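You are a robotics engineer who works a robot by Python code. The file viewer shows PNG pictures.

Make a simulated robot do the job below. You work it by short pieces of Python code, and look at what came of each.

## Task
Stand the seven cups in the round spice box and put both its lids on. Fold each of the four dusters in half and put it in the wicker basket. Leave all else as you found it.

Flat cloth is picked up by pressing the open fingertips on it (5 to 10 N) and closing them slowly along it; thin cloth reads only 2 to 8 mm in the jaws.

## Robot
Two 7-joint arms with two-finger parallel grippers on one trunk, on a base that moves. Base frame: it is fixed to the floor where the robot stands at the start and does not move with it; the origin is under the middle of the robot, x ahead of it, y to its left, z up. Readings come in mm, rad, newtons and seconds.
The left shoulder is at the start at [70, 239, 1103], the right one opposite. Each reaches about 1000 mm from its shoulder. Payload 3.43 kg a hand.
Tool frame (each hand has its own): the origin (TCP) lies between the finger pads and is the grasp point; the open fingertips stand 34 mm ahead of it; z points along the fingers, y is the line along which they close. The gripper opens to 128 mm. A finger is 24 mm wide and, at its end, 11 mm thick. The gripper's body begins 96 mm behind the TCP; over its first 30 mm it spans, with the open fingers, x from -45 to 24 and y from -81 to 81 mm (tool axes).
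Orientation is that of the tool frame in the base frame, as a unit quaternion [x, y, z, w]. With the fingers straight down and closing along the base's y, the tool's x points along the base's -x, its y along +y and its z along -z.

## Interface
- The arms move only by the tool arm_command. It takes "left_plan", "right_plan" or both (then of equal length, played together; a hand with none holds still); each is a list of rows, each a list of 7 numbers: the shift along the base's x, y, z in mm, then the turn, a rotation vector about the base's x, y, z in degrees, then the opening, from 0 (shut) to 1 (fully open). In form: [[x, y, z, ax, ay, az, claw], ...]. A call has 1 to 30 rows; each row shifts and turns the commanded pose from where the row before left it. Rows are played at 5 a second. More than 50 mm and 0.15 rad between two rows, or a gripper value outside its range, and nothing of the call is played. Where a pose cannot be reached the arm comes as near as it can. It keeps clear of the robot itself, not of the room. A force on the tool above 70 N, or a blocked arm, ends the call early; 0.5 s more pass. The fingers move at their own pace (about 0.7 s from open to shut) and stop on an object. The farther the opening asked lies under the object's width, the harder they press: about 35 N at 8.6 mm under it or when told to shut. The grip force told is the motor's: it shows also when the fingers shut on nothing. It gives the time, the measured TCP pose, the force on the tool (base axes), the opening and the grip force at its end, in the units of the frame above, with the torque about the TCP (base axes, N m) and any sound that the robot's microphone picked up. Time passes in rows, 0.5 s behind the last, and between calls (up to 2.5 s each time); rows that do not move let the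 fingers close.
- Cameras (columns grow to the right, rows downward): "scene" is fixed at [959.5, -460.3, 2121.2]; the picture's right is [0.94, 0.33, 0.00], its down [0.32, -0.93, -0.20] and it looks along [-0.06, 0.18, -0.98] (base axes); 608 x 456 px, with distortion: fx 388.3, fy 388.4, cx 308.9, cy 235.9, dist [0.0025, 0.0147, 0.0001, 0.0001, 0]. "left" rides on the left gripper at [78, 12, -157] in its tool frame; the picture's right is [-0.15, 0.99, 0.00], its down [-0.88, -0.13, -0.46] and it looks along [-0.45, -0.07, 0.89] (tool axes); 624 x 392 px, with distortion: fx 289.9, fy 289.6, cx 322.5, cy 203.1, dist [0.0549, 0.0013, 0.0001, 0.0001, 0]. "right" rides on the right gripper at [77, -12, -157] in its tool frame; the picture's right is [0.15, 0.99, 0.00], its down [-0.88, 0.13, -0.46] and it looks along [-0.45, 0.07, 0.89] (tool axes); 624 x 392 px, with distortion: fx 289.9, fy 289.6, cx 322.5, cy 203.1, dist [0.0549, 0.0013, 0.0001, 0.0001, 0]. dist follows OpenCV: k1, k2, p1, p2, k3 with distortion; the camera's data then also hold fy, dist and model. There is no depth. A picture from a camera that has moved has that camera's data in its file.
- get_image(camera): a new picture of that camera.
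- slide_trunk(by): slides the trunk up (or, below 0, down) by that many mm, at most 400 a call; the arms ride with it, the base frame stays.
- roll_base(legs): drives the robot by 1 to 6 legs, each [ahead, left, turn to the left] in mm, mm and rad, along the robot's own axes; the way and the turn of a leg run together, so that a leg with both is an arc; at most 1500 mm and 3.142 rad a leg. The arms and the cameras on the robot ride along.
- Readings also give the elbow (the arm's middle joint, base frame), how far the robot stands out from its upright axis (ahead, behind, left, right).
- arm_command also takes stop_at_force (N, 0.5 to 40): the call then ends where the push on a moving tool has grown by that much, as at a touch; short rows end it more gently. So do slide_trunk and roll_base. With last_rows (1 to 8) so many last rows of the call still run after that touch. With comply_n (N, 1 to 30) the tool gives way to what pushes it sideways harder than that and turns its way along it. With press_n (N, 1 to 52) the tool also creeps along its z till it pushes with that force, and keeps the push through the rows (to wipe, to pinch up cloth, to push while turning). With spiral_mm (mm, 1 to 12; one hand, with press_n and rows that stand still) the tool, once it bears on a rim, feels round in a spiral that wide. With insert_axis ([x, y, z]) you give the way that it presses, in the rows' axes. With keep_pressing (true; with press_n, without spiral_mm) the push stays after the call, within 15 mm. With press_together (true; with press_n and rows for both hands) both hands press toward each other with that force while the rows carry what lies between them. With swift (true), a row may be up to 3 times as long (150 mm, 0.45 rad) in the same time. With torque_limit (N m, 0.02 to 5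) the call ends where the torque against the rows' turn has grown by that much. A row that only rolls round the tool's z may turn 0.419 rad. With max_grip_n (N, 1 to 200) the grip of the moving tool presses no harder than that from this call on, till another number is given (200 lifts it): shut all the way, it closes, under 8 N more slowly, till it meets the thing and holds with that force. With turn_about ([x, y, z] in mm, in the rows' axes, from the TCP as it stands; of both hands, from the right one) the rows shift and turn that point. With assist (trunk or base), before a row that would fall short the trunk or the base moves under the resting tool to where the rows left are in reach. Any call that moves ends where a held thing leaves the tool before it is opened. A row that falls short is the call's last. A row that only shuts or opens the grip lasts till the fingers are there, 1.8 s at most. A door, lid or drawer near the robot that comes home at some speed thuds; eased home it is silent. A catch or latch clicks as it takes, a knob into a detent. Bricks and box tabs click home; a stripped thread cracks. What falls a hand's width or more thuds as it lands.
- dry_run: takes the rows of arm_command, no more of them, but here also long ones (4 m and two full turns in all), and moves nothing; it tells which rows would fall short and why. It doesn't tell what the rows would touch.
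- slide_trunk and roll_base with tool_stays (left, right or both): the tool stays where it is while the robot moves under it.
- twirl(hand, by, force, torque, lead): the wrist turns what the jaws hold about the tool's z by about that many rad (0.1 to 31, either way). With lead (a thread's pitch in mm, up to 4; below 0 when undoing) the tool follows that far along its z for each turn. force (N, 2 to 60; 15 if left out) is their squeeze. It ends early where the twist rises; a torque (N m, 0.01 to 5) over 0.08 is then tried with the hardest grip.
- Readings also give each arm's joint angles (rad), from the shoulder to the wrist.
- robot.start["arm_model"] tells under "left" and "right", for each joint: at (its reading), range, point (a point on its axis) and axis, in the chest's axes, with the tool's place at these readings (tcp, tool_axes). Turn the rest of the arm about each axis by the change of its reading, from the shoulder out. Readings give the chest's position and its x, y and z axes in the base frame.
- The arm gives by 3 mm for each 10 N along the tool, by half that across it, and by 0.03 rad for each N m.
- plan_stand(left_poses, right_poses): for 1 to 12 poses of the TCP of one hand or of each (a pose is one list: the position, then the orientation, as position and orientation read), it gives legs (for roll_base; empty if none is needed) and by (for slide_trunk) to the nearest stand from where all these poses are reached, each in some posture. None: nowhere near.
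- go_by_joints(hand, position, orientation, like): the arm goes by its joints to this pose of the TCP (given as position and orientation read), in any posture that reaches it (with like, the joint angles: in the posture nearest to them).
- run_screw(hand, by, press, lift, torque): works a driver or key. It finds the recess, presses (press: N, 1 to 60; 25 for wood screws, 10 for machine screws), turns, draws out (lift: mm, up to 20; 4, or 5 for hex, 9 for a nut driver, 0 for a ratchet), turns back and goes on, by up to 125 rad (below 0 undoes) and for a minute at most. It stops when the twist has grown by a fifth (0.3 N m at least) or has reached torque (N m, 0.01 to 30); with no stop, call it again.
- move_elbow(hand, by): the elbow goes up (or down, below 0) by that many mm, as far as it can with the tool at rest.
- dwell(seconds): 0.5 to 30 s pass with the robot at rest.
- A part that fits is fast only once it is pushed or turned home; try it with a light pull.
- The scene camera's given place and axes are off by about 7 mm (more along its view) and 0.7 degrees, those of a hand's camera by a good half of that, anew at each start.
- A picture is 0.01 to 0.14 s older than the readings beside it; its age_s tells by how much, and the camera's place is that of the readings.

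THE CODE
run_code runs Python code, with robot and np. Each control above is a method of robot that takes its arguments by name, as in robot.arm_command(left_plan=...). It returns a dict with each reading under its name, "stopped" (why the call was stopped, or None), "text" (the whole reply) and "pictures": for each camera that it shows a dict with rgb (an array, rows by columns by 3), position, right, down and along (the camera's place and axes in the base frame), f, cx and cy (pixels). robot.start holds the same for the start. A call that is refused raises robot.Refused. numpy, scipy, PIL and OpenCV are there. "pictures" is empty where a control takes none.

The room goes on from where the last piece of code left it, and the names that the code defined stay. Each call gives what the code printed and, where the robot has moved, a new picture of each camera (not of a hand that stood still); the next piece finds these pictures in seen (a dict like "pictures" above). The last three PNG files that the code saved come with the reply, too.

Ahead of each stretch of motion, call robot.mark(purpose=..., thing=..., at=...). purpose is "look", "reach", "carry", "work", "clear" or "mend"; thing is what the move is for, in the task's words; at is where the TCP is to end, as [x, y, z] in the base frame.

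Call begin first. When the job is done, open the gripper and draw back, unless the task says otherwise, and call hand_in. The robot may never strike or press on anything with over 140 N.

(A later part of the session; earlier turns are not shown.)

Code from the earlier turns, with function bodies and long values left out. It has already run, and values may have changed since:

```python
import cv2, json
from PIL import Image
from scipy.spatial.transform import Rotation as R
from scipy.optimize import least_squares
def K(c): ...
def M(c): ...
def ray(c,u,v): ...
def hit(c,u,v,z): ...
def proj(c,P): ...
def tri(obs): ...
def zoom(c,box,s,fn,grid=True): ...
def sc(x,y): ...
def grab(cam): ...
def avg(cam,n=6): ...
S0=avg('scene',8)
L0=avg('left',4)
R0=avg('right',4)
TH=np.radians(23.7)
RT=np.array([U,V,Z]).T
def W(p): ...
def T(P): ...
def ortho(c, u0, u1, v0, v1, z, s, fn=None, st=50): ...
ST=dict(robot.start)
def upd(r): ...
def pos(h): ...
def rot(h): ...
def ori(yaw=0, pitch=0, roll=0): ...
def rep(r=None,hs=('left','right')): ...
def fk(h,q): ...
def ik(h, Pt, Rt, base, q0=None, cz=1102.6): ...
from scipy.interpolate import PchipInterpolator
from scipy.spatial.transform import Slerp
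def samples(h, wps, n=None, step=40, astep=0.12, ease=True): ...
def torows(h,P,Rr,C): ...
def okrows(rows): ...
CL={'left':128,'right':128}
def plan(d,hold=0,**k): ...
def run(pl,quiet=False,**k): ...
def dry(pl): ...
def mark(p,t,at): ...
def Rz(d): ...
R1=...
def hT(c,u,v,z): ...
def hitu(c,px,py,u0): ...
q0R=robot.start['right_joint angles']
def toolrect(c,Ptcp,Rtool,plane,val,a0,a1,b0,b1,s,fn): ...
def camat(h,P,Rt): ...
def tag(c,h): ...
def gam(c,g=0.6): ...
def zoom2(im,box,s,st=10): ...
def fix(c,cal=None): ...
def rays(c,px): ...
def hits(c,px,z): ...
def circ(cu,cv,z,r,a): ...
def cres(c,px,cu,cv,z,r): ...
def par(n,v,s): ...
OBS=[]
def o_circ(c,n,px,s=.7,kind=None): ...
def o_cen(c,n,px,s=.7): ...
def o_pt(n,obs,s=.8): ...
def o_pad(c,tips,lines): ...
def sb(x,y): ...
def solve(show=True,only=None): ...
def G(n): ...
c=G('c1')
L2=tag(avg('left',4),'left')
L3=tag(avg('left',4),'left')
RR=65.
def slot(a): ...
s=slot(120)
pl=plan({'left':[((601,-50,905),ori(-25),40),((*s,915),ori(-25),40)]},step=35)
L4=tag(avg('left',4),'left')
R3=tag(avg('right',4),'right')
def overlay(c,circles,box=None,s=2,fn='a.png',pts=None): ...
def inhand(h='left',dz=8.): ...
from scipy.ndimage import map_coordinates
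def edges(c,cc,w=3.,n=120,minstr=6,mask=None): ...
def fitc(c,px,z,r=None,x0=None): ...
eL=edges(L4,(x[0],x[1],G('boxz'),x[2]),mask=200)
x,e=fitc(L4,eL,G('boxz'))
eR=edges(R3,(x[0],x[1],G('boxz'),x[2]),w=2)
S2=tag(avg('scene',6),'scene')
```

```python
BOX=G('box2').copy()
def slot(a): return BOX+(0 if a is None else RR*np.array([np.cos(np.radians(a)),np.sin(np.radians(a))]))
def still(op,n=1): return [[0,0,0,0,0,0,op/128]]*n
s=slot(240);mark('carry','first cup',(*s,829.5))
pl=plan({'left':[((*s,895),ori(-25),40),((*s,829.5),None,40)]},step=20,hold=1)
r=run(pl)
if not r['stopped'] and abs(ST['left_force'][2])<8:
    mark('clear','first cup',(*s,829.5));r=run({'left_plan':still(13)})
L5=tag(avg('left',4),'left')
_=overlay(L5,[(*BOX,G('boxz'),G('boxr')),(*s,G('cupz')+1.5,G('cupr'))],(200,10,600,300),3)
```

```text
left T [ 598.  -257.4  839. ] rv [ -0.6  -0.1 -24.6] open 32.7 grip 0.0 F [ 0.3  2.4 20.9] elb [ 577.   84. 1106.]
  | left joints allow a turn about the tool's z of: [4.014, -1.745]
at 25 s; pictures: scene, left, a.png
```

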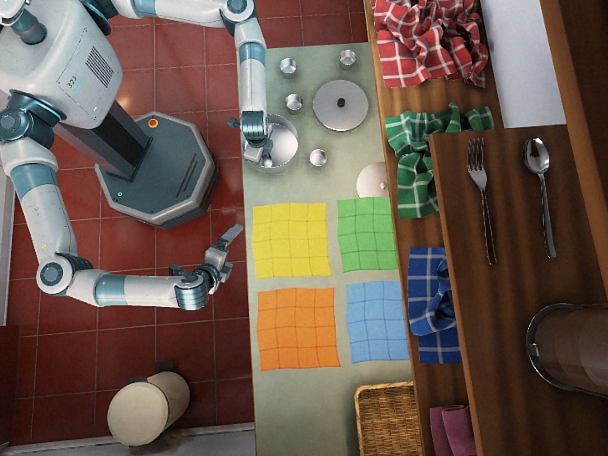

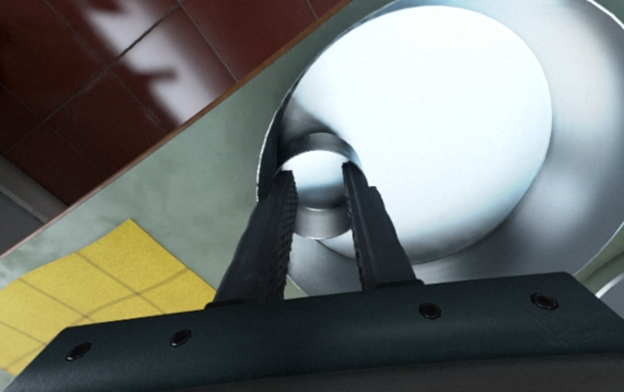

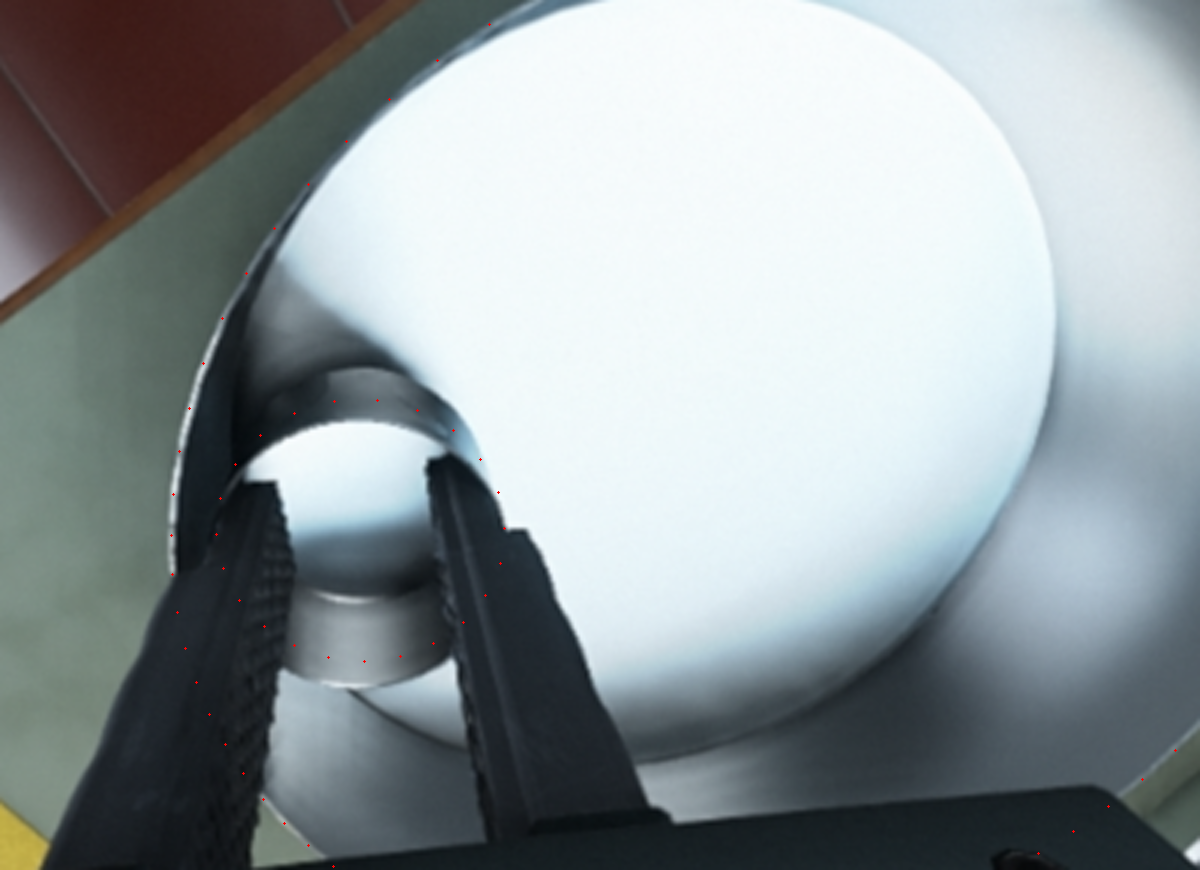

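```python
CMD={'left':[W((*s,829.3)),ori(-25)],'right':[pos('right'),rot('right')]}
def samples(h,wps,n=None,step=40,astep=0.12,ease=True):
    Ps=[T(CMD[h][0])];Rs=[CMD[h][1]];Cs=[CL[h]]
    for p,r_,c in wps:
        Ps.append(np.array(p,float));Rs.append(Rs[-1] if r_ is None else r_);Cs.append(Cs[-1] if c is None else c)
    d=[max(np.linalg.norm(Ps[i+1]-Ps[i])/step,(Rs[i+1]*Rs[i].inv()).magnitude()/astep,1e-3) for i in range(len(wps))]
    s=np.r_[0,np.cumsum(d)]
    if n is None: n=int(np.ceil(s[-1]*1.0))+(2 if ease and s[-1]>1.5 else 0)
    w=np.ones(n)
    if ease and n>=4: w[0]=.5;w[-1]=.35;w[-2]=.75
    t=np.minimum(np.cumsum(w)/w.sum()*s[-1],s[-1])
    return PchipInterpolator(s,np.array(Ps))(t),Slerp(s,R.concatenate(Rs))(t),np.interp(t,s,Cs)
def torows(h,P,Rr,C):
    rows=[];p,r_=CMD[h]
    for i in range(len(P)):
        q=W(P[i]);rows.append([*map(float,q-p),*map(float,(Rr[i]*r_.inv()).as_rotvec(degrees=True)),float(np.clip(C[i]/128,0,1))]);p=q;r_=Rr[i]
    return rows
def sync(h): CMD[h]=[pos(h)-0.3*np.array([0,0,1.])*max(0,ST[h+'_force'][2]),rot(h)]
def run(pl,quiet=False,**k):
    r=upd(robot.arm_command(**pl,**k))
    for key,rows in pl.items():
        h=key[:-5];CL[h]=rows[-1][6]*128
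        for w in rows: CMD[h]=[CMD[h][0]+np.array(w[:3]),R.from_rotvec(w[3:6],degrees=True)*CMD[h][1]]
        if r['stopped'] or 'press_n' in k or 'comply_n' in k: sync(h)
    if not quiet: rep(r,[key[:-5] for key in pl])
    return r
mark('mend','first cup',(*s,829.5))
pl=plan({'left':[((*s,843),None,40),((*s,843),ori(38),40),((*s,829.5),None,40)]},step=8,astep=.14,hold=1)
t=robot.dry_run(**pl)['text'];print(t,len(pl['left_plan']))
if 'short' not in t:
    r=run(pl)
    if not r['stopped'] and abs(ST['left_force'][2])<8:
        mark('clear','first cup',(*s,829.5));r=run({'left_plan':still(13)})
L5=tag(avg('left',4),'left')
_=overlay(L5,[(*BOX,G('boxz'),G('boxr')),(*s,G('cupz')+1.5,G('cupr'))],(200,60,600,330),3)
```

```text
every row is in reach 15
left T [ 598.2 -257.4  831.8] rv [-0.3 -0.1 38.4] open 32.7 grip 0.1 F [-0.8  0.4  4.7] elb [ 576.   83. 1104.]
  | left joints allow a turn about the tool's z of: [5.236, -0.698]
left T [ 597.5 -257.   829.1] rv [ 0.   0.  38.4] open 13.5 grip 0.1 F [-0.2 -0.1 -0.1] elb [ 576.   83. 1103.]
  | left joints allow a turn about the tool's z of: [5.236, -0.698]
at 30 s; pictures: scene, left, a.png
```

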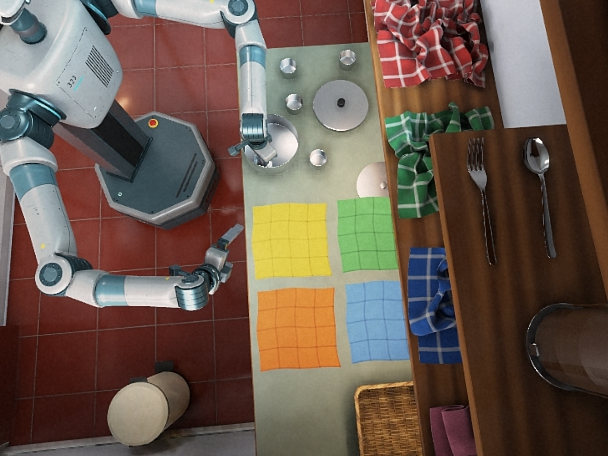

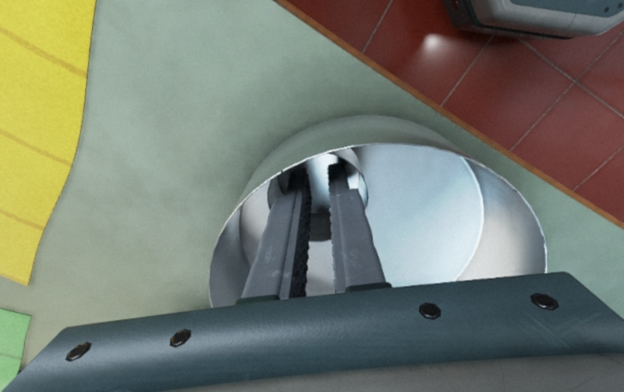

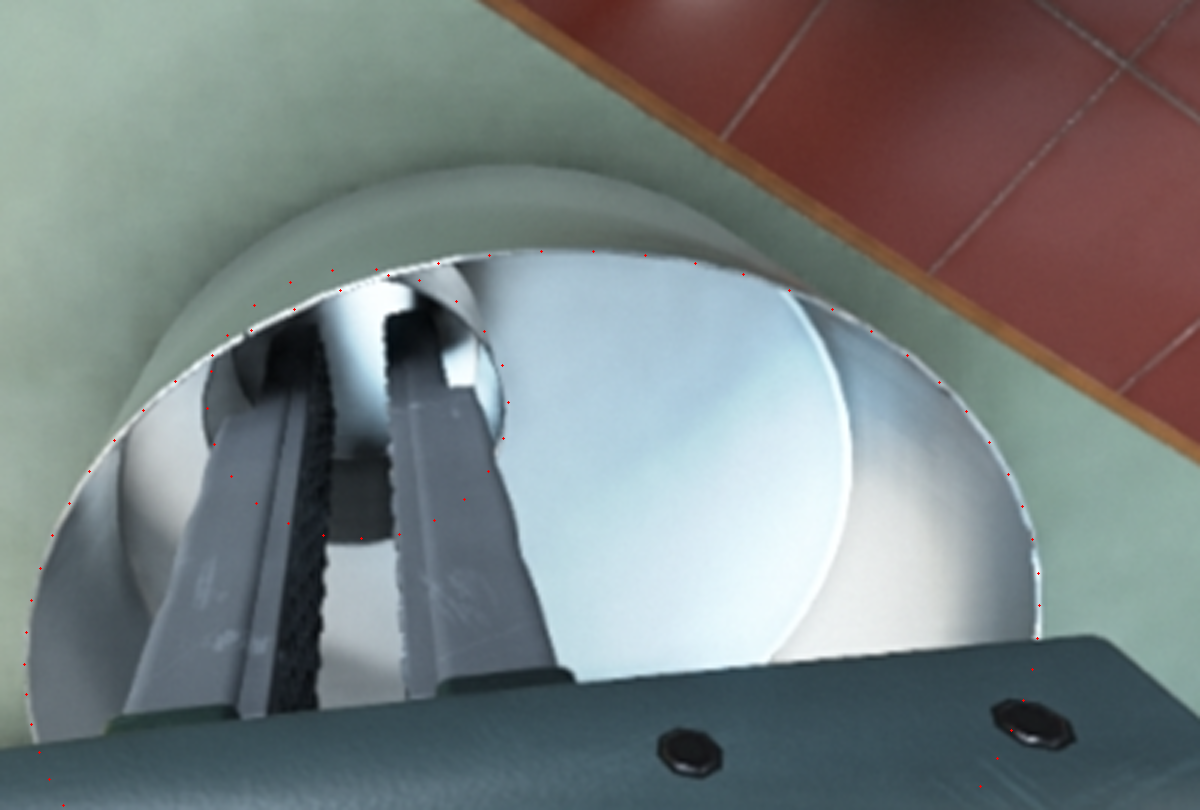

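```python
ZG=827.;ZP=831.
def findcup(c,guess,z=None,w=5):
    z=z or G('cupz');x=np.r_[guess,G('cupr')]
    for ww in (w,2.5):
        e=edges(c,(x[0],x[1],z,G('cupr')),w=ww,n=60,mask=215);x,er=fitc(c,e,z,G('cupr')-.2,x[:2])
    return x[:2],er,len(e)
def findbox(c,guess,w=4):
    x=np.r_[guess,0]
    for ww in (w,2):
        e=edges(c,(x[0],x[1],G('boxz'),G('boxr')),w=ww,mask=215);x,er=fitc(c,e,G('boxz'),G('boxr')+.2,x[:2])
    return x[:2],er,len(e)
def go(d,**k):
    ex={a:k.pop(a) for a in list(k) if a in('stop_at_force','max_grip_n','assist','quiet')}
    pl=plan(d,**k);t=robot.dry_run(**pl)['text']
    if 'short' in t: raise RuntimeError(t)
    r=run(pl,**ex)
    if r['stopped']: raise RuntimeError(r['stopped'])
    return r
def hover(name,yaw,via=(),zh=885):
    global LC
    c=G(name);p=T(CMD['left'][0]);mark('reach','cup',(*c,ZG))
    d=c-p[:2];d/=np.linalg.norm(d)
    go({'left':[((*p[:2],885),None,12),((*(p[:2]+d*30),908),None,12),*via,((*c,zh),ori(yaw),12)]},step=38,quiet=True)
    LC=tag(avg('left',3),'left');x,er,n=findcup(LC,c);print(name,'seen',x.round(1),'prior',c.round(1),round(er,2),n)
    overlay(LC,[(*x,G('cupz'),G('cupr'))],(220,80,420,260),3,'a.png')
    return x,(np.linalg.norm(x-c)<5 and er<.7 and n>15)
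def grip(x,yaw):
    pl=plan({'left':[((*x,865),ori(yaw),12),((*x,ZG),None,12)]},step=22,hold=2);pl['left_plan']+=still(40)
    r=run(pl,max_grip_n=15);assert not r['stopped'] and 30<ST['left_opening']<35 and abs(ST['left_force'][2])<8
def over(a,yaw,via=None):
    global LB,BOX
    s=slot(a);p=T(CMD['left'][0]);mark('carry','cup',(*s,ZP));d=s-p[:2];d/=np.linalg.norm(d)
    via=via if via is not None else [((*(p[:2]+d*5),880),None,40),((*(p[:2]+d*45),915),None,40)]
    go({'left':[*via,((*s,910),ori(yaw),40)]},step=35,quiet=True)
    LB=tag(avg('left',3),'left');x,er,n=findbox(LB,BOX)
    p=T(pos('left'));y,e2,n2=findcup(LB,p[:2],p[2]-8,3)
    print('box',x.round(1),round(er,2),n,'in hand',(y-p[:2]).round(1),round(e2,2),n2,'open',ST['left_opening'])
    overlay(LB,[(*x,G('boxz'),G('boxr')),inhand()],(100,0,560,300),2,'b.png')
    ok=np.linalg.norm(x-BOX)<2.5 and er<.6 and n>25 and 30<ST['left_opening']<35 and np.linalg.norm(y-p[:2])<2
    if ok: BOX=(BOX+x)/2
    return ok
def drop(a,yaw,xy=None):
    s=slot(a) if xy is None else xy
    go({'left':[((*s,880),ori(yaw),40),((*s,ZP),None,40)]},step=18,hold=1)
    assert abs(ST['left_force'][2])<7
    mark('clear','cup',(*s,ZP));run({'left_plan':still(12)},quiet=True)
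x,ok=hover('c3',38)
if ok:
    grip(x,38)
    if over(60,38): drop(60,38)
```

```text
c3 seen [724.2 -41.2] prior [724.7 -42.5] 0.39 39
left T [723.9 -41.  827.5] rv [-0.3  0.1 38.4] open 31.9 grip 0.0 F [-0.3  0.1  0.2] elb [ 583.  270. 1100.]
  | left joints allow a turn about the tool's z of: [4.887, -1.047]
box [ 630.6 -200. ] 0.41 59 in hand [ 0.7 -0.4] 0.21 22 open 31.9
left T [ 663.  -144.1  831.4] rv [-0.2  0.  38.4] open 32.1 grip 0.0 F [-0.3 -0.2  0.2] elb [ 590.  189. 1106.]
  | left joints allow a turn about the tool's z of: [5.061, -0.873]
at 45 s; pictures: scene, left, a.png, b.png
```

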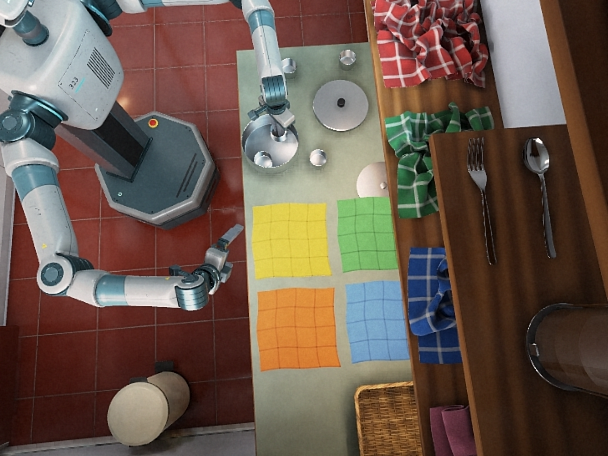

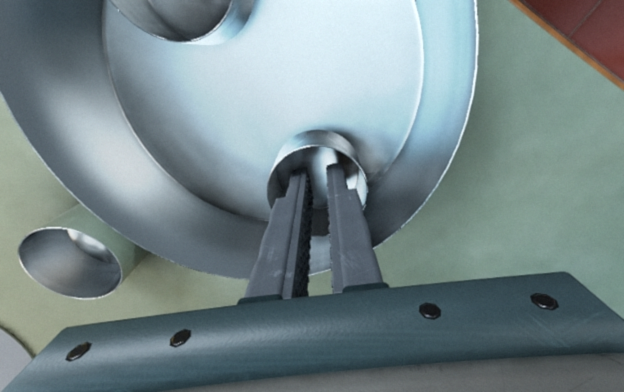

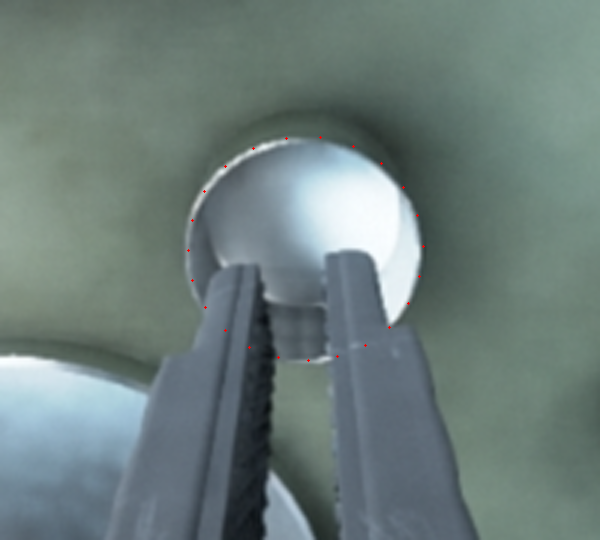

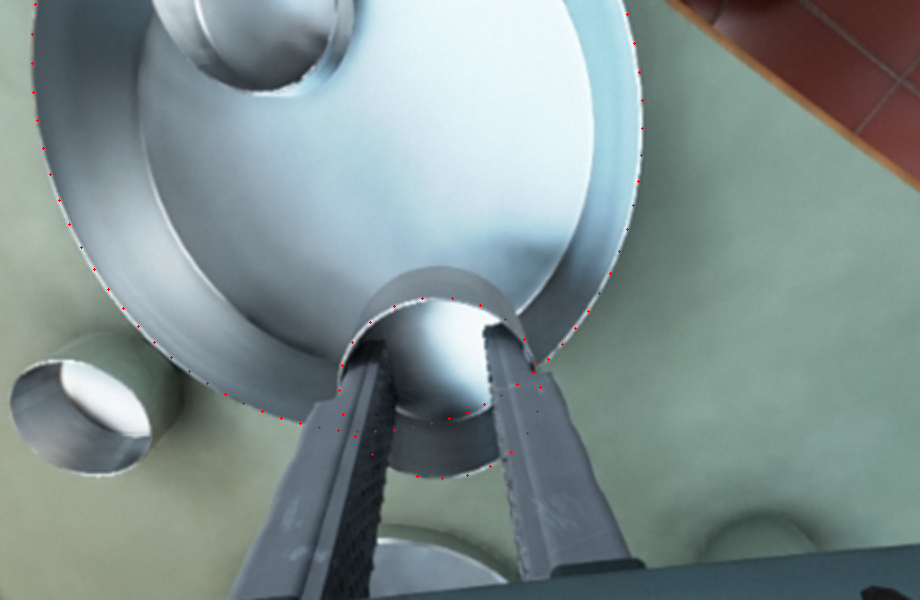

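```python
x,ok=hover('c2',20)
if ok:
    grip(x,20)
    if over(180,10): drop(180,10)
q0L=ST['left_joint angles']
for b in [(300,20,-.2),(310,0,-.15),(300,0,-.25),(290,30,-.25)]:
    print(b)
    for P in [(1149,144,827),(1119,12,827),(794,-263,827),(598,-144,910),(598,-144,831),(663,-257,910)]:
        e,q,el=ik('left',P,ori(-20),b);print('  ',P,e,q[[1,3,5]],el)
    for P in [(1015,-372,820),(630,-200,900),(500,-600,965)]:
        e,q,el=ik('right',P,ori(-10) if P[2]<950 else ori(-22,15,35),b,q0=q0R);print('  R',P,e,q[[1,3,5,6]],el)
```

```text
c2 seen [714.2 107.3] prior [713.5 106. ] 0.27 42
left T [714.2 108.1 827. ] rv [-0.2 -0.1 20.2] open 31.5 grip 0.0 F [-0.1 -0.4 -0.6] elb [ 536.  399. 1099.]
  | left joints allow a turn about the tool's z of: [4.363, -1.396]
box [ 631.  -200.6] 0.12 52 in hand [-1.  -1.1] 0.19 31 open 31.7
left T [ 564.6 -200.8  833.3] rv [-0.5 -0.2 10. ] open 29.8 grip 0.1 F [-1.9  0.1  5.8] elb [ 587.  140. 1106.]
  | left joints allow a turn about the tool's z of: [4.887, -1.047]
(300, 20, -0.2)
   (1149, 144, 827) 0.1 [ 0.36  0.67 -1.5 ] [ 840.  279. 1086.]
   (1119, 12, 827) 0.1 [ 0.18  0.67 -1.5 ] [ 839.  201. 1086.]
   (794, -263, 827) 0.0 [-0.13  1.38 -1.48] [ 807.   74. 1093.]
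   (598, -144, 910) 0.0 [-0.03  2.15 -1.51] [ 818.  113. 1161.]
   (598, -144, 831) 0.0 [-0.04  2.15 -1.49] [ 820.  109. 1098.]
   (663, -257, 910) 0.0 [-0.18  1.69 -1.55] [ 796.   54. 1148.]
  R (1015, -372, 820) 0.1 [ 0.41  0.93  1.48 -2.65] [ 686. -446. 1087.]
  R (630, -200, 900) 9.1 [ 0.68  2.46  1.55 -1.38] [ 614. -536. 1141.]
  R (500, -600, 965) 0.0 [ 1.91  1.84  1.69 -2.8 ] [ 135. -615. 1059.]
(310, 0, -0.15)
   (1149, 144, 827) 0.1 [ 0.34  0.68 -1.5 ] [ 837.  274. 1086.]
   (1119, 12, 827) 0.1 [ 0.16  0.7  -1.5 ] [ 839.  201. 1086.]
   (794, -263, 827) 0.0 [-0.14  1.43 -1.48] [ 812.   73. 1093.]
   (598, -144, 910) 0.0 [-0.05  2.19 -1.51] [ 820.  111. 1162.]
   (598, -144, 831) 0.0 [-0.06  2.19 -1.49] [ 823.  107. 1097.]
   (663, -257, 910) 0.0 [-0.19  1.74 -1.55] [ 800.   52. 1149.]
  R (1015, -372, 820) 0.0 [ 0.51  1.09  1.47 -2.53] [ 697. -483. 1088.]
  R (630, -200, 900) 24.7 [ 0.66  2.46  1.51 -1.32] [ 655. -533. 1155.]
  R (500, -600, 965) 0.0 [ 2.02  1.92  1.74 -2.74] [ 141. -622. 1035.]
(300, 0, -0.25)
   (1149, 144, 827) 0.1 [ 0.5   0.8  -1.49] [ 845.  291. 1088.]
   (1119, 12, 827) 0.1 [ 0.33  0.84 -1.49] [ 852.  218. 1088.]
   (794, -263, 827) 0.0 [-0.02  1.5  -1.48] [ 828.   72. 1095.]
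   (598, -144, 910) 0.0 [ 0.05  2.23 -1.51] [ 832.   99. 1164.]
   (598, -144, 831) 0.0 [ 0.04  2.24 -1.49] [ 835.   95. 1097.]
   (663, -257, 910) 0.0 [-0.08  1.8  -1.55] [ 814.   45. 1150.]
  R (1015, -372, 820) 0.1 [ 0.3   0.87  1.48 -2.65] [ 686. -445. 1086.]
  R (630, -200, 900) 0.0 [ 0.57  2.45  1.56 -1.33] [ 620. -538. 1137.]
  R (500, -600, 965) 0.0 [ 1.84  1.9   1.61 -2.77] [ 124. -637. 1072.]
(290, 30, -0.25)
   (1149, 144, 827) 0.1 [ 0.41  0.67 -1.5 ] [ 841.  281. 1086.]
   (1119, 12, 827) 0.1 [ 0.22  0.67 -1.5 ] [ 840.  202. 1086.]
   (794, -263, 827) 0.0 [-0.09  1.37 -1.48] [ 806.   74. 1093.]
   (598, -144, 910) 0.0 [ 0.01  2.14 -1.52] [ 817.  113. 1161.]
   (598, -144, 831) 0.0 [ 0.    2.14 -1.48] [ 820.  109. 1098.]
   (663, -257, 910) 0.0 [-0.14  1.68 -1.56] [ 795.   54. 1148.]
  R (1015, -372, 820) 0.1 [ 0.28  0.73  1.48 -2.77] [ 680. -407. 1084.]
  R (630, -200, 900) 0.0 [ 0.66  2.43  1.57 -1.44] [ 583. -535. 1134.]
  R (500, -600, 965) 0.0 [ 1.8   1.79  1.64 -2.84] [ 130. -614. 1080.]
at 62 s; pictures: scene, left, a.png, b.png
```

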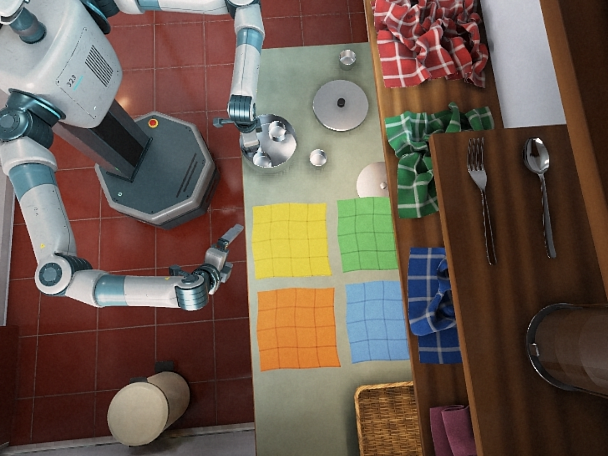

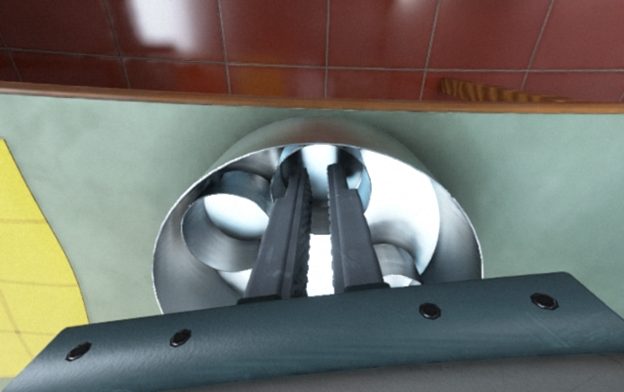

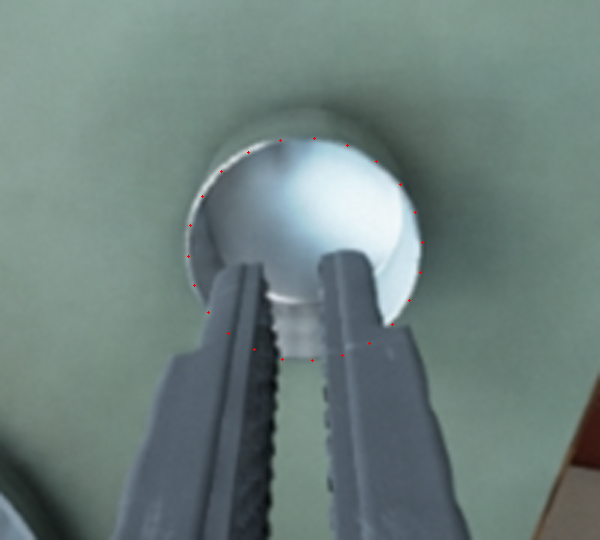

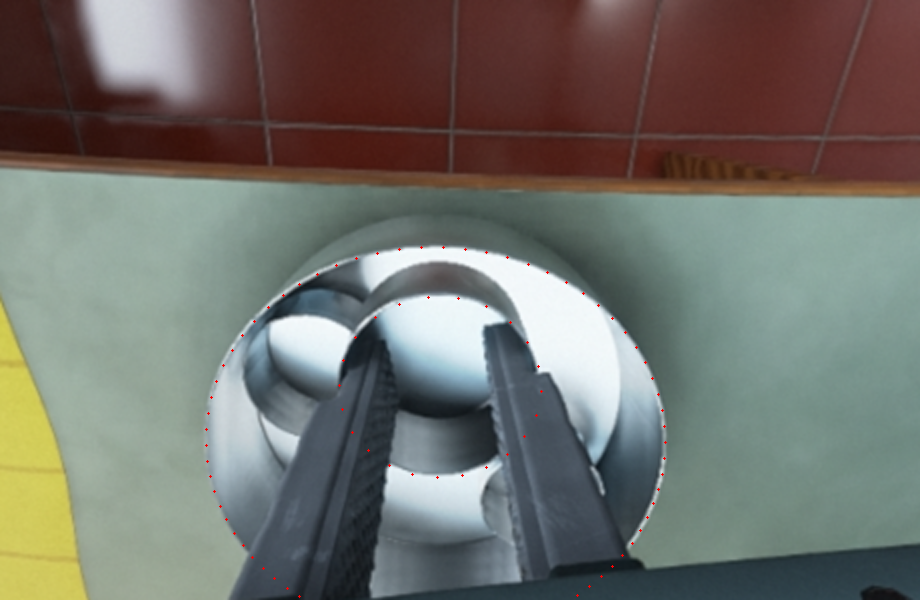

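```python
L6=tag(avg('left',4),'left');S3=tag(avg('scene',4),'scene')
def H(c,px,z): return hits(fix(c),np.atleast_2d(px),z).round(1)
print('leg R0',H(R0,[(483,86),(482,96),(492,85)],0),'leg L6',H(L6,[(442,80),(440,93),(452,80)],0),'right leg',H(R0,[(130,187),(137,193)],0))
print('edge',H(L6,[(50,94),(300,107),(600,114)],778.5),'left end',H(L0,[(474,0),(550,234)],778.5))
zoom(S3,(80,90,240,250),6,'a.png')
Image.fromarray(np.vstack([zoom2(gam(R0),(340,0,624,140),4,20),zoom2(gam(L6),(340,0,624,140),4,20)])).save('b.png')
for z in (0,100,150,200,250): print(z,hits(fix(S3),[(154,111),(194,124),(215,168),(201,205),(152,224),(97,180),(219,175),(206,210),(168,228)],z)@RT.T[:,:2].round(3))
_=overlay(L6,[(*slot(a),822.5,G('cupr')) for a in (60,180,240)],(140,100,500,320),3,'c.png')
```

```text
leg R0 [[542.3 167.8   0. ]
 [576.2 164.    0. ]
 [548.  198.    0. ]] leg L6 [[554.5 169.    0. ]
 [591.6 171.6   0. ]
 [554.  199.4   0. ]] right leg [[  548.4 -1275.3     0. ]
 [  580.7 -1263.5     0. ]]
edge [[ 520.1 -374.9  778.5]
 [ 520.2 -215.2  778.5]
 [ 520.9  -16.9  778.5]] left end [[601.1 212.8 778.5]
 [937.5 214.6 778.5]]
0 [[-247.01018675  363.82885629]
 [   3.8362188   366.91364416]
 [ 220.63360672  155.72660201]
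 [ 229.31040878  -73.95159338]
 [  17.15979425 -265.07229013]
 [-374.78712984 -133.98943356]
 [ 257.77920065  124.24169736]
 [ 266.53959939  -91.45690049]
 [ 108.86630518 -256.62205478]]
100 [[-189.67145401  324.95949266]
 [  49.27549739  327.8979468 ]
 [ 255.78862162  126.72902917]
 [ 264.05382038  -92.05387294]
 [  61.96703957 -274.10833666]
 [-311.38701514 -149.24368536]
 [ 291.17213214   96.73768062]
 [ 299.51696198 -108.72877708]
 [ 149.32324928 -266.05895691]]
150 [[-161.00208764  305.52481085]
 [  71.99513668  308.39009813]
 [ 273.36612908  112.23024275]
 [ 281.42552619 -101.10501272]
 [  84.37066222 -278.62635992]
 [-279.68695779 -156.87081126]
 [ 307.86859788   82.98567225]
 [ 316.00564328 -117.36471538]
 [ 169.55172133 -270.77740797]]
200 [[-132.33272126  286.09012904]
 [  94.71477598  288.88224945]
 [ 290.94363653   97.73145634]
 [ 298.79723199 -110.1561525 ]
 [ 106.77428488 -283.14438318]
 [-247.98690044 -164.49793716]
 [ 324.56506363   69.23366388]
 [ 332.49432458 -126.00065367]
 [ 189.78019338 -275.49585904]]
250 [[-103.66335489  266.65544723]
 [ 117.43441527  269.37440077]
 [ 308.52114398   83.23266992]
 [ 316.1689378  -119.20729229]
 [ 129.17790754 -287.66240644]
 [-216.28684309 -172.12506306]
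 [ 341.26152937   55.48165551]
 [ 348.98300588 -134.63659197]
 [ 210.00866543 -280.21431011]]
at 62 s; pictures: a.png, b.png, c.png
```

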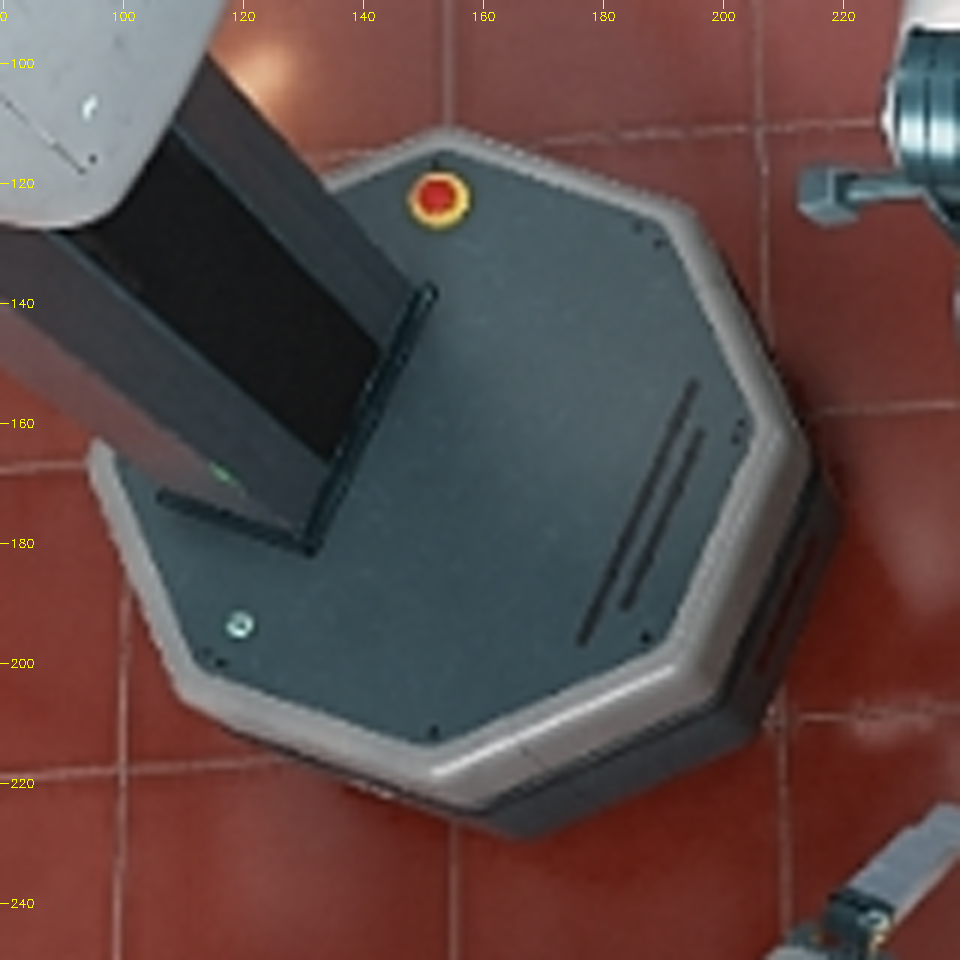

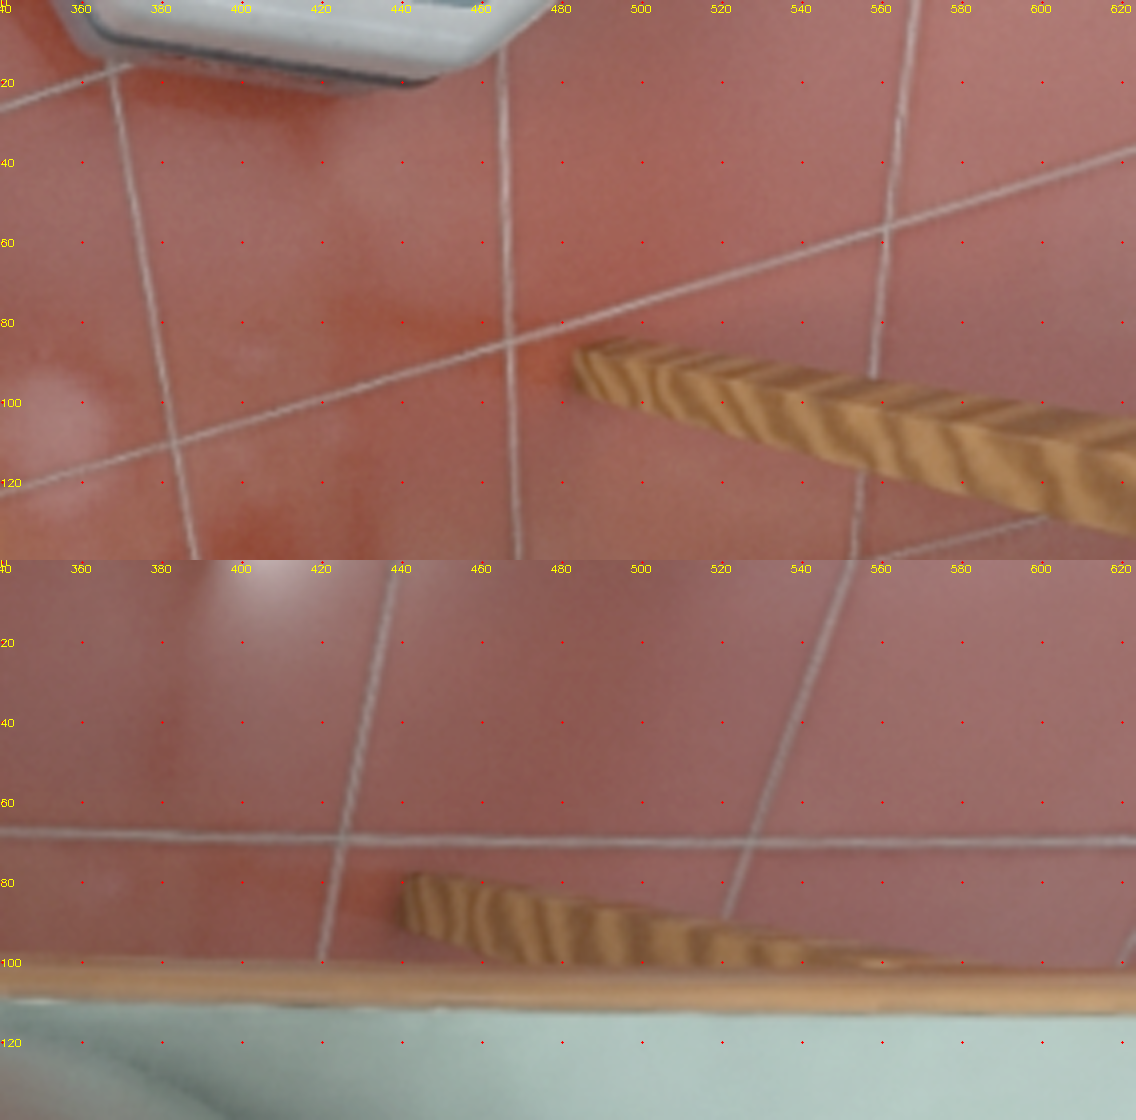

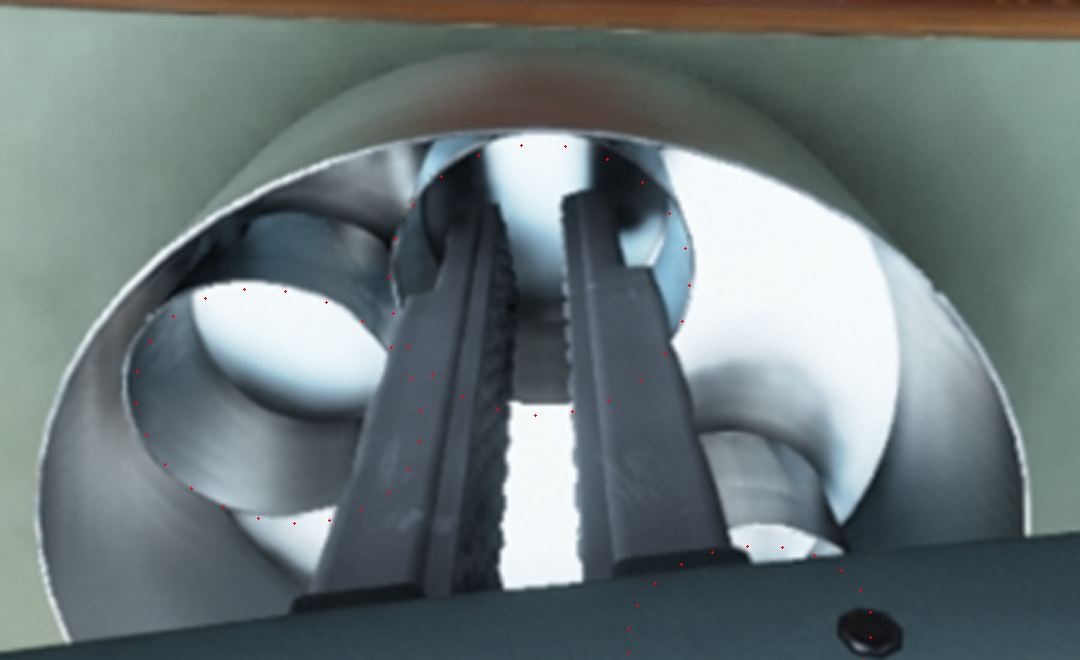

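```python
print(findbox(L6,BOX))
def Hu(c,px,u0):
    f=fix(c);d=rays(f,np.atleast_2d(px))@RT;o=T(f['position']);return (o+d*((u0-o[0])/d[:,0])[:,None]).round(1)
print('wall',H(R1,[(300,97.5),(450,111.5),(160,79)],778.5))
for z in (1220,1240,1260): print(z,H(S0,[(364,0),(390,200),(424,455),(483,0),(503,128)],z)[:,:2].tolist())
for u0 in (920,940): print(u0,Hu(R1,[(300,273),(300,264),(548,304)],u0).tolist(),Hu(R1,[(300,254),(300,258)],u0+25).tolist())
p=T(CMD['left'][0]);mark('clear','cup',(650,-215,915))
go({'left':[((*p[:2],885),None,12),((p[0]+30,p[1]-5,910),None,12),((650,-215,915),ori(-10),12)]},step=35)
L7=tag(avg('left',4),'left');print(findbox(L7,BOX))
for a in (60,180,240): print(a,slot(a).round(1),findcup(L7,slot(a),821.5))
_=overlay(L7,[(*slot(a),821.5,G('cupr')) for a in (60,180,240)]+[(*BOX,G('boxz'),G('boxr'))],(180,0,520,280),4,'c.png')
```

```text
(array([ 629.94942028, -199.10831912]), np.float64(0.5143114338275439), 21)
wall [[ 1245.4  -571.4   778.5]
 [ 1230.9  -106.3   778.5]
 [ 1226.7 -1023.9   778.5]]
1220 [[923.3, 2.5], [927.5, -552.1], [932.3, -1110.3], [1240.7, -18.8], [1231.2, -387.2]]
1240 [[918.2, -15.7], [922.3, -557.8], [927.0, -1103.4], [1228.5, -36.5], [1219.2, -396.5]]
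1260 [[913.1, -33.8], [917.2, -563.5], [921.7, -1096.5], [1216.2, -54.1], [1207.2, -405.9]]
920 [[920.0, -462.8, 1241.2], [920.0, -465.3, 1221.0], [920.0, 47.8, 1222.4]] [[945.0, -471.2, 1205.5], [945.0, -470.1, 1214.8]]
940 [[940.0, -465.2, 1248.1], [940.0, -467.8, 1227.3], [940.0, 61.6, 1228.6]] [[965.0, -473.8, 1211.0], [965.0, -472.6, 1220.6]]
left T [ 649.6 -215.2  914.6] rv [-0.1  0.1 -9.7] open 12.5 grip 0.1 F [-0.4 -0.2 -0.2] elb [ 583.  121. 1145.]
  | left joints allow a turn about the tool's z of: [4.189, -1.745]
(array([ 623.93450359, -199.44414308]), np.float64(0.3582013851704744), 62)
60 [ 663.3 -144.2] (array([ 657.40921859, -145.36610008]), np.float64(0.2985075954731755), 46)
180 [ 565.8 -200.5] (array([ 563.33114693, -200.41271951]), np.float64(0.19539969952838376), 28)
240 [ 598.3 -256.8] (array([ 596.21515715, -260.01130256]), np.float64(0.33633131278887873), 32)
at 64 s; pictures: scene, left, c.png
```

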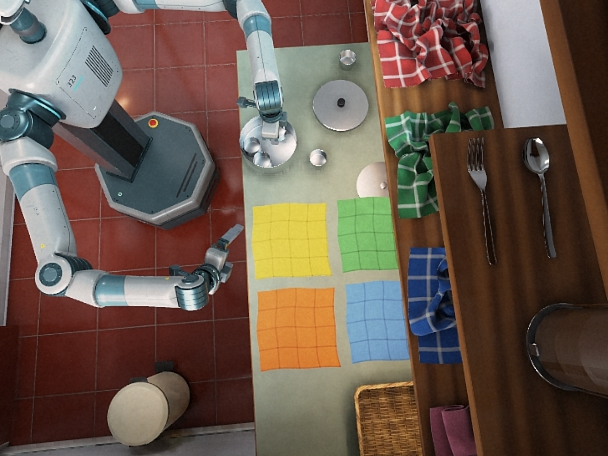

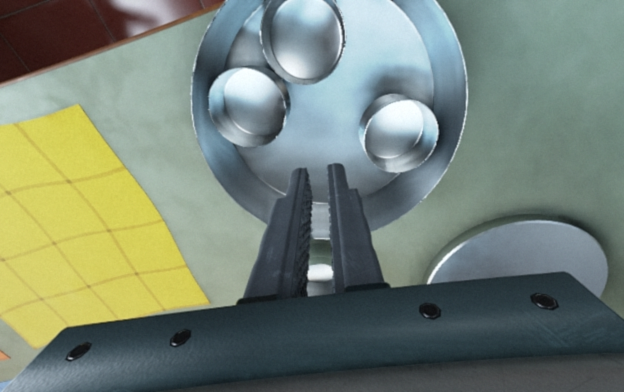

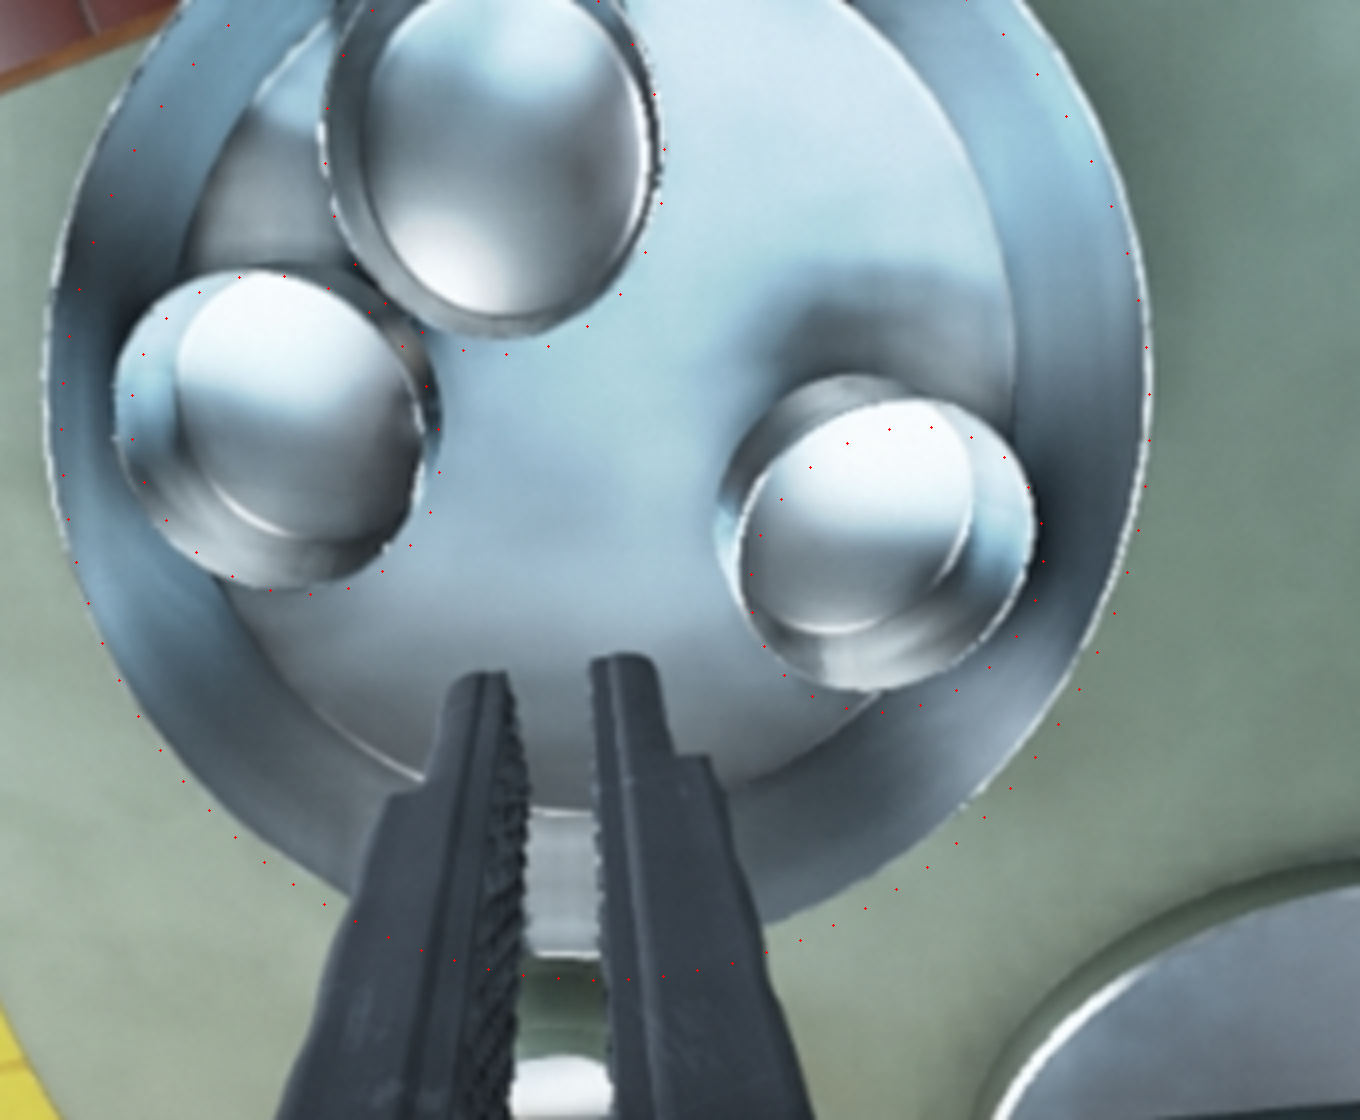

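```python
BOX=findbox(L7,(624,-199.4))[0]
def base_now():
    x,y,a=ST['robot x, y, heading'];p=T([x,y,0]);return np.array([p[0],p[1],a-TH])
def leg_to(b):
    n=base_now();d=np.array(b[:2])-n[:2];a=n[2];d=np.array([[np.cos(a),np.sin(a)],[-np.sin(a),np.cos(a)]])@d;th=b[2]-a
    if abs(th)>1e-3: d=np.linalg.solve(np.array([[np.sin(th),-(1-np.cos(th))],[1-np.cos(th),np.sin(th)]])/th,d)
    return [float(d[0]),float(d[1]),float(th)]
b=(278,-58,-.28)
for P in [(1149,144,827),(1119,12,827),(794,-263,827),(592,-144,910),(592,-144,831),(650,-215,915)]:
    e,q,el=ik('left',P,ori(-38),b);print('  ',P,e,q[[1,3,5,6]],el)
for P in [(1015,-372,820),(624,-200,900),(500,-600,965)]:
    e,q,el=ik('right',P,ori(-10) if P[2]<950 else ori(-22,15,35),b);print('  R',P,e,q[[1,3,5,6]],el)
print(base_now(),leg_to(b))
mark('reach','the far cups',(650,-215,915))
r=upd(robot.roll_base(legs=[leg_to(b)],tool_stays='both'));rep(r);print(base_now())
for h in CMD: CMD[h]=[pos(h),rot(h)]
L8=tag(avg('left',4),'left');print(findbox(L8,BOX),BOX)
```

```text
(1149, 144, 827) 0.1 [ 0.57  0.69 -1.5  -0.26] [ 827.  244. 1087.]
   (1119, 12, 827) 0.1 [ 0.45  0.83 -1.49  0.  ] [ 835.  194. 1088.]
   (794, -263, 827) 0.0 [ 0.16  1.65 -1.48  1.11] [ 829.   72. 1093.]
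   (592, -144, 910) 0.0 [ 0.22  2.39 -1.52  1.78] [ 829.   97. 1160.]
   (592, -144, 831) 0.0 [ 0.22  2.39 -1.54  1.79] [ 832.   94. 1080.]
   (650, -215, 915) 0.0 [ 0.17  2.1  -1.55  1.55] [ 826.   74. 1155.]
  R (1015, -372, 820) 0.0 [ 0.1   0.67  1.43 -2.69] [ 685. -434. 1097.]
  R (624, -200, 900) 0.1 [ 0.37  2.35  1.48 -1.28] [ 632. -537. 1165.]
  R (500, -600, 965) 0.0 [ 1.77  2.06  1.42 -2.67] [ 105. -701. 1104.]
[-0.4178433   4.77026278 -0.41864303] [283.313467265367, 36.34123387196767, 0.13864303272265605]
left T [ 647.8 -219.4  915.5] rv [  0.1   0.3 -10.1] open 12.5 grip 0.0 F [-0.2 -0.2 -0.3] elb [ 830.   68. 1162.]
right T [ 491.9 -601.2  965.5] rv [ 36.9  -8.2 -26.3] open 128.1 grip 0.2 F [-1.  -0.5  0.5] elb [  93. -699. 1111.]
[278.71834056 -64.90405716  -0.28264303]
(array([ 623.6026065 , -199.49976463]), np.float64(0.2712796693140973), 66) [ 623.87639749 -199.44466142]
at 70 s; pictures: scene, right, left
```

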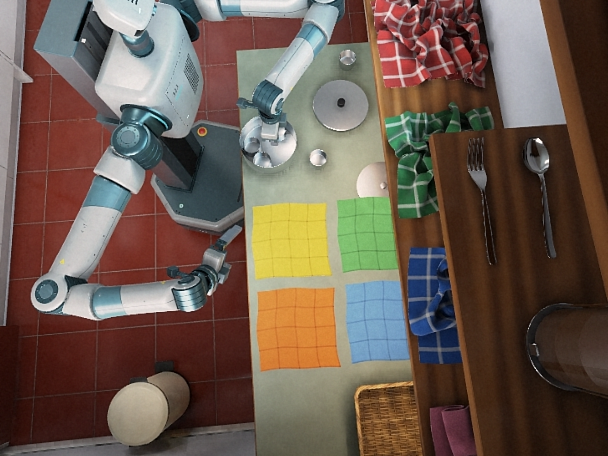

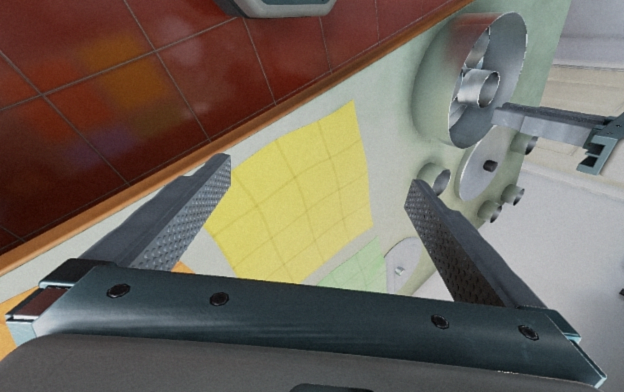

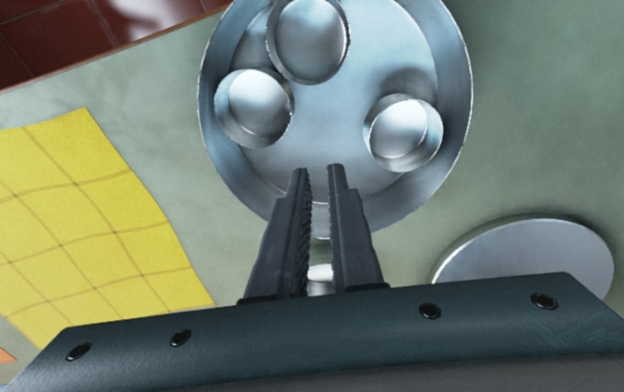

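```python
ZR=823.
IN={a:(findcup(L8,slot(a),ZR)[0]+findcup(L7,slot(a),ZR)[0])/2 for a in (60,180,240)}
print({a:(v-BOX).round(1) for a,v in IN.items()})
from scipy.optimize import minimize
def layout(free,dc=61.4,rmax=66.6):
    x0=np.array([slot(a)-BOX for a in free]).ravel();fx=[v-BOX for v in IN.values()]
    def gaps(x):
        P=x.reshape(-1,2);g=[]
        for i,p in enumerate(P):
            g+=[np.linalg.norm(p-q)-dc for q in fx]+[np.linalg.norm(p-q)-dc for q in P[:i]]+[rmax-np.linalg.norm(p)]
        return np.array(g)
    s=minimize(lambda x:np.log(np.exp(-2*gaps(x)).sum()),x0,method='BFGS')
    print('layout',{a:p.round(1) for a,p in zip(free,s.x.reshape(-1,2))},'gaps',np.sort(gaps(s.x))[:6].round(1))
    return {a:p+BOX for a,p in zip(free,s.x.reshape(-1,2))}
LAY=layout([None,0,300,120])
c=G('c5');mark('reach','cup',(*c,ZG))
go({'left':[((750,-250,905),None,12),((*c,885),ori(-20),12)]},step=38,quiet=True)
LC=tag(avg('left',3),'left');x,er,n=findcup(LC,c);print(x,er,n);overlay(LC,[(*x,G('cupz'),G('cupr'))],(220,80,420,260),3,'a.png')
if np.linalg.norm(x-c)<5 and er<.7:
    grip(x,-20);ok=over(None,-20)
    print({a:(findcup(LB,v,ZR)[0]-BOX).round(1) for a,v in IN.items()})
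```

```text
{60: array([32.9, 53.9]), 180: array([-63. ,   0.4]), 240: array([-30.1, -56.9])}
layout {None: array([ 0.6, -0.8]), 0: array([64.8, -0.8]), 300: array([ 33.2, -55.7]), 120: array([-31.1,  55.9])} gaps [1.8 1.8 1.9 1.9 1.9 2.1]
[ 795.4226818  -263.86229716] 0.23653804414048096 41
left T [ 795.8 -263.6  827.1] rv [ -0.3   0.1 -19.8] open 32.1 grip 0.0 F [-0.5 -0.1  0. ] elb [ 834.   75. 1096.]
  | left joints allow a turn about the tool's z of: [4.363, -1.571]
box [ 623.9 -199.8] 0.32 65 in hand [0.1 0.4] 0.29 23 open 32.1
{60: array([32.8, 53.5]), 180: array([-61.2,  -0.5]), 240: array([-27.9, -60.3])}
at 81 s; pictures: scene, left, a.png, b.png
```

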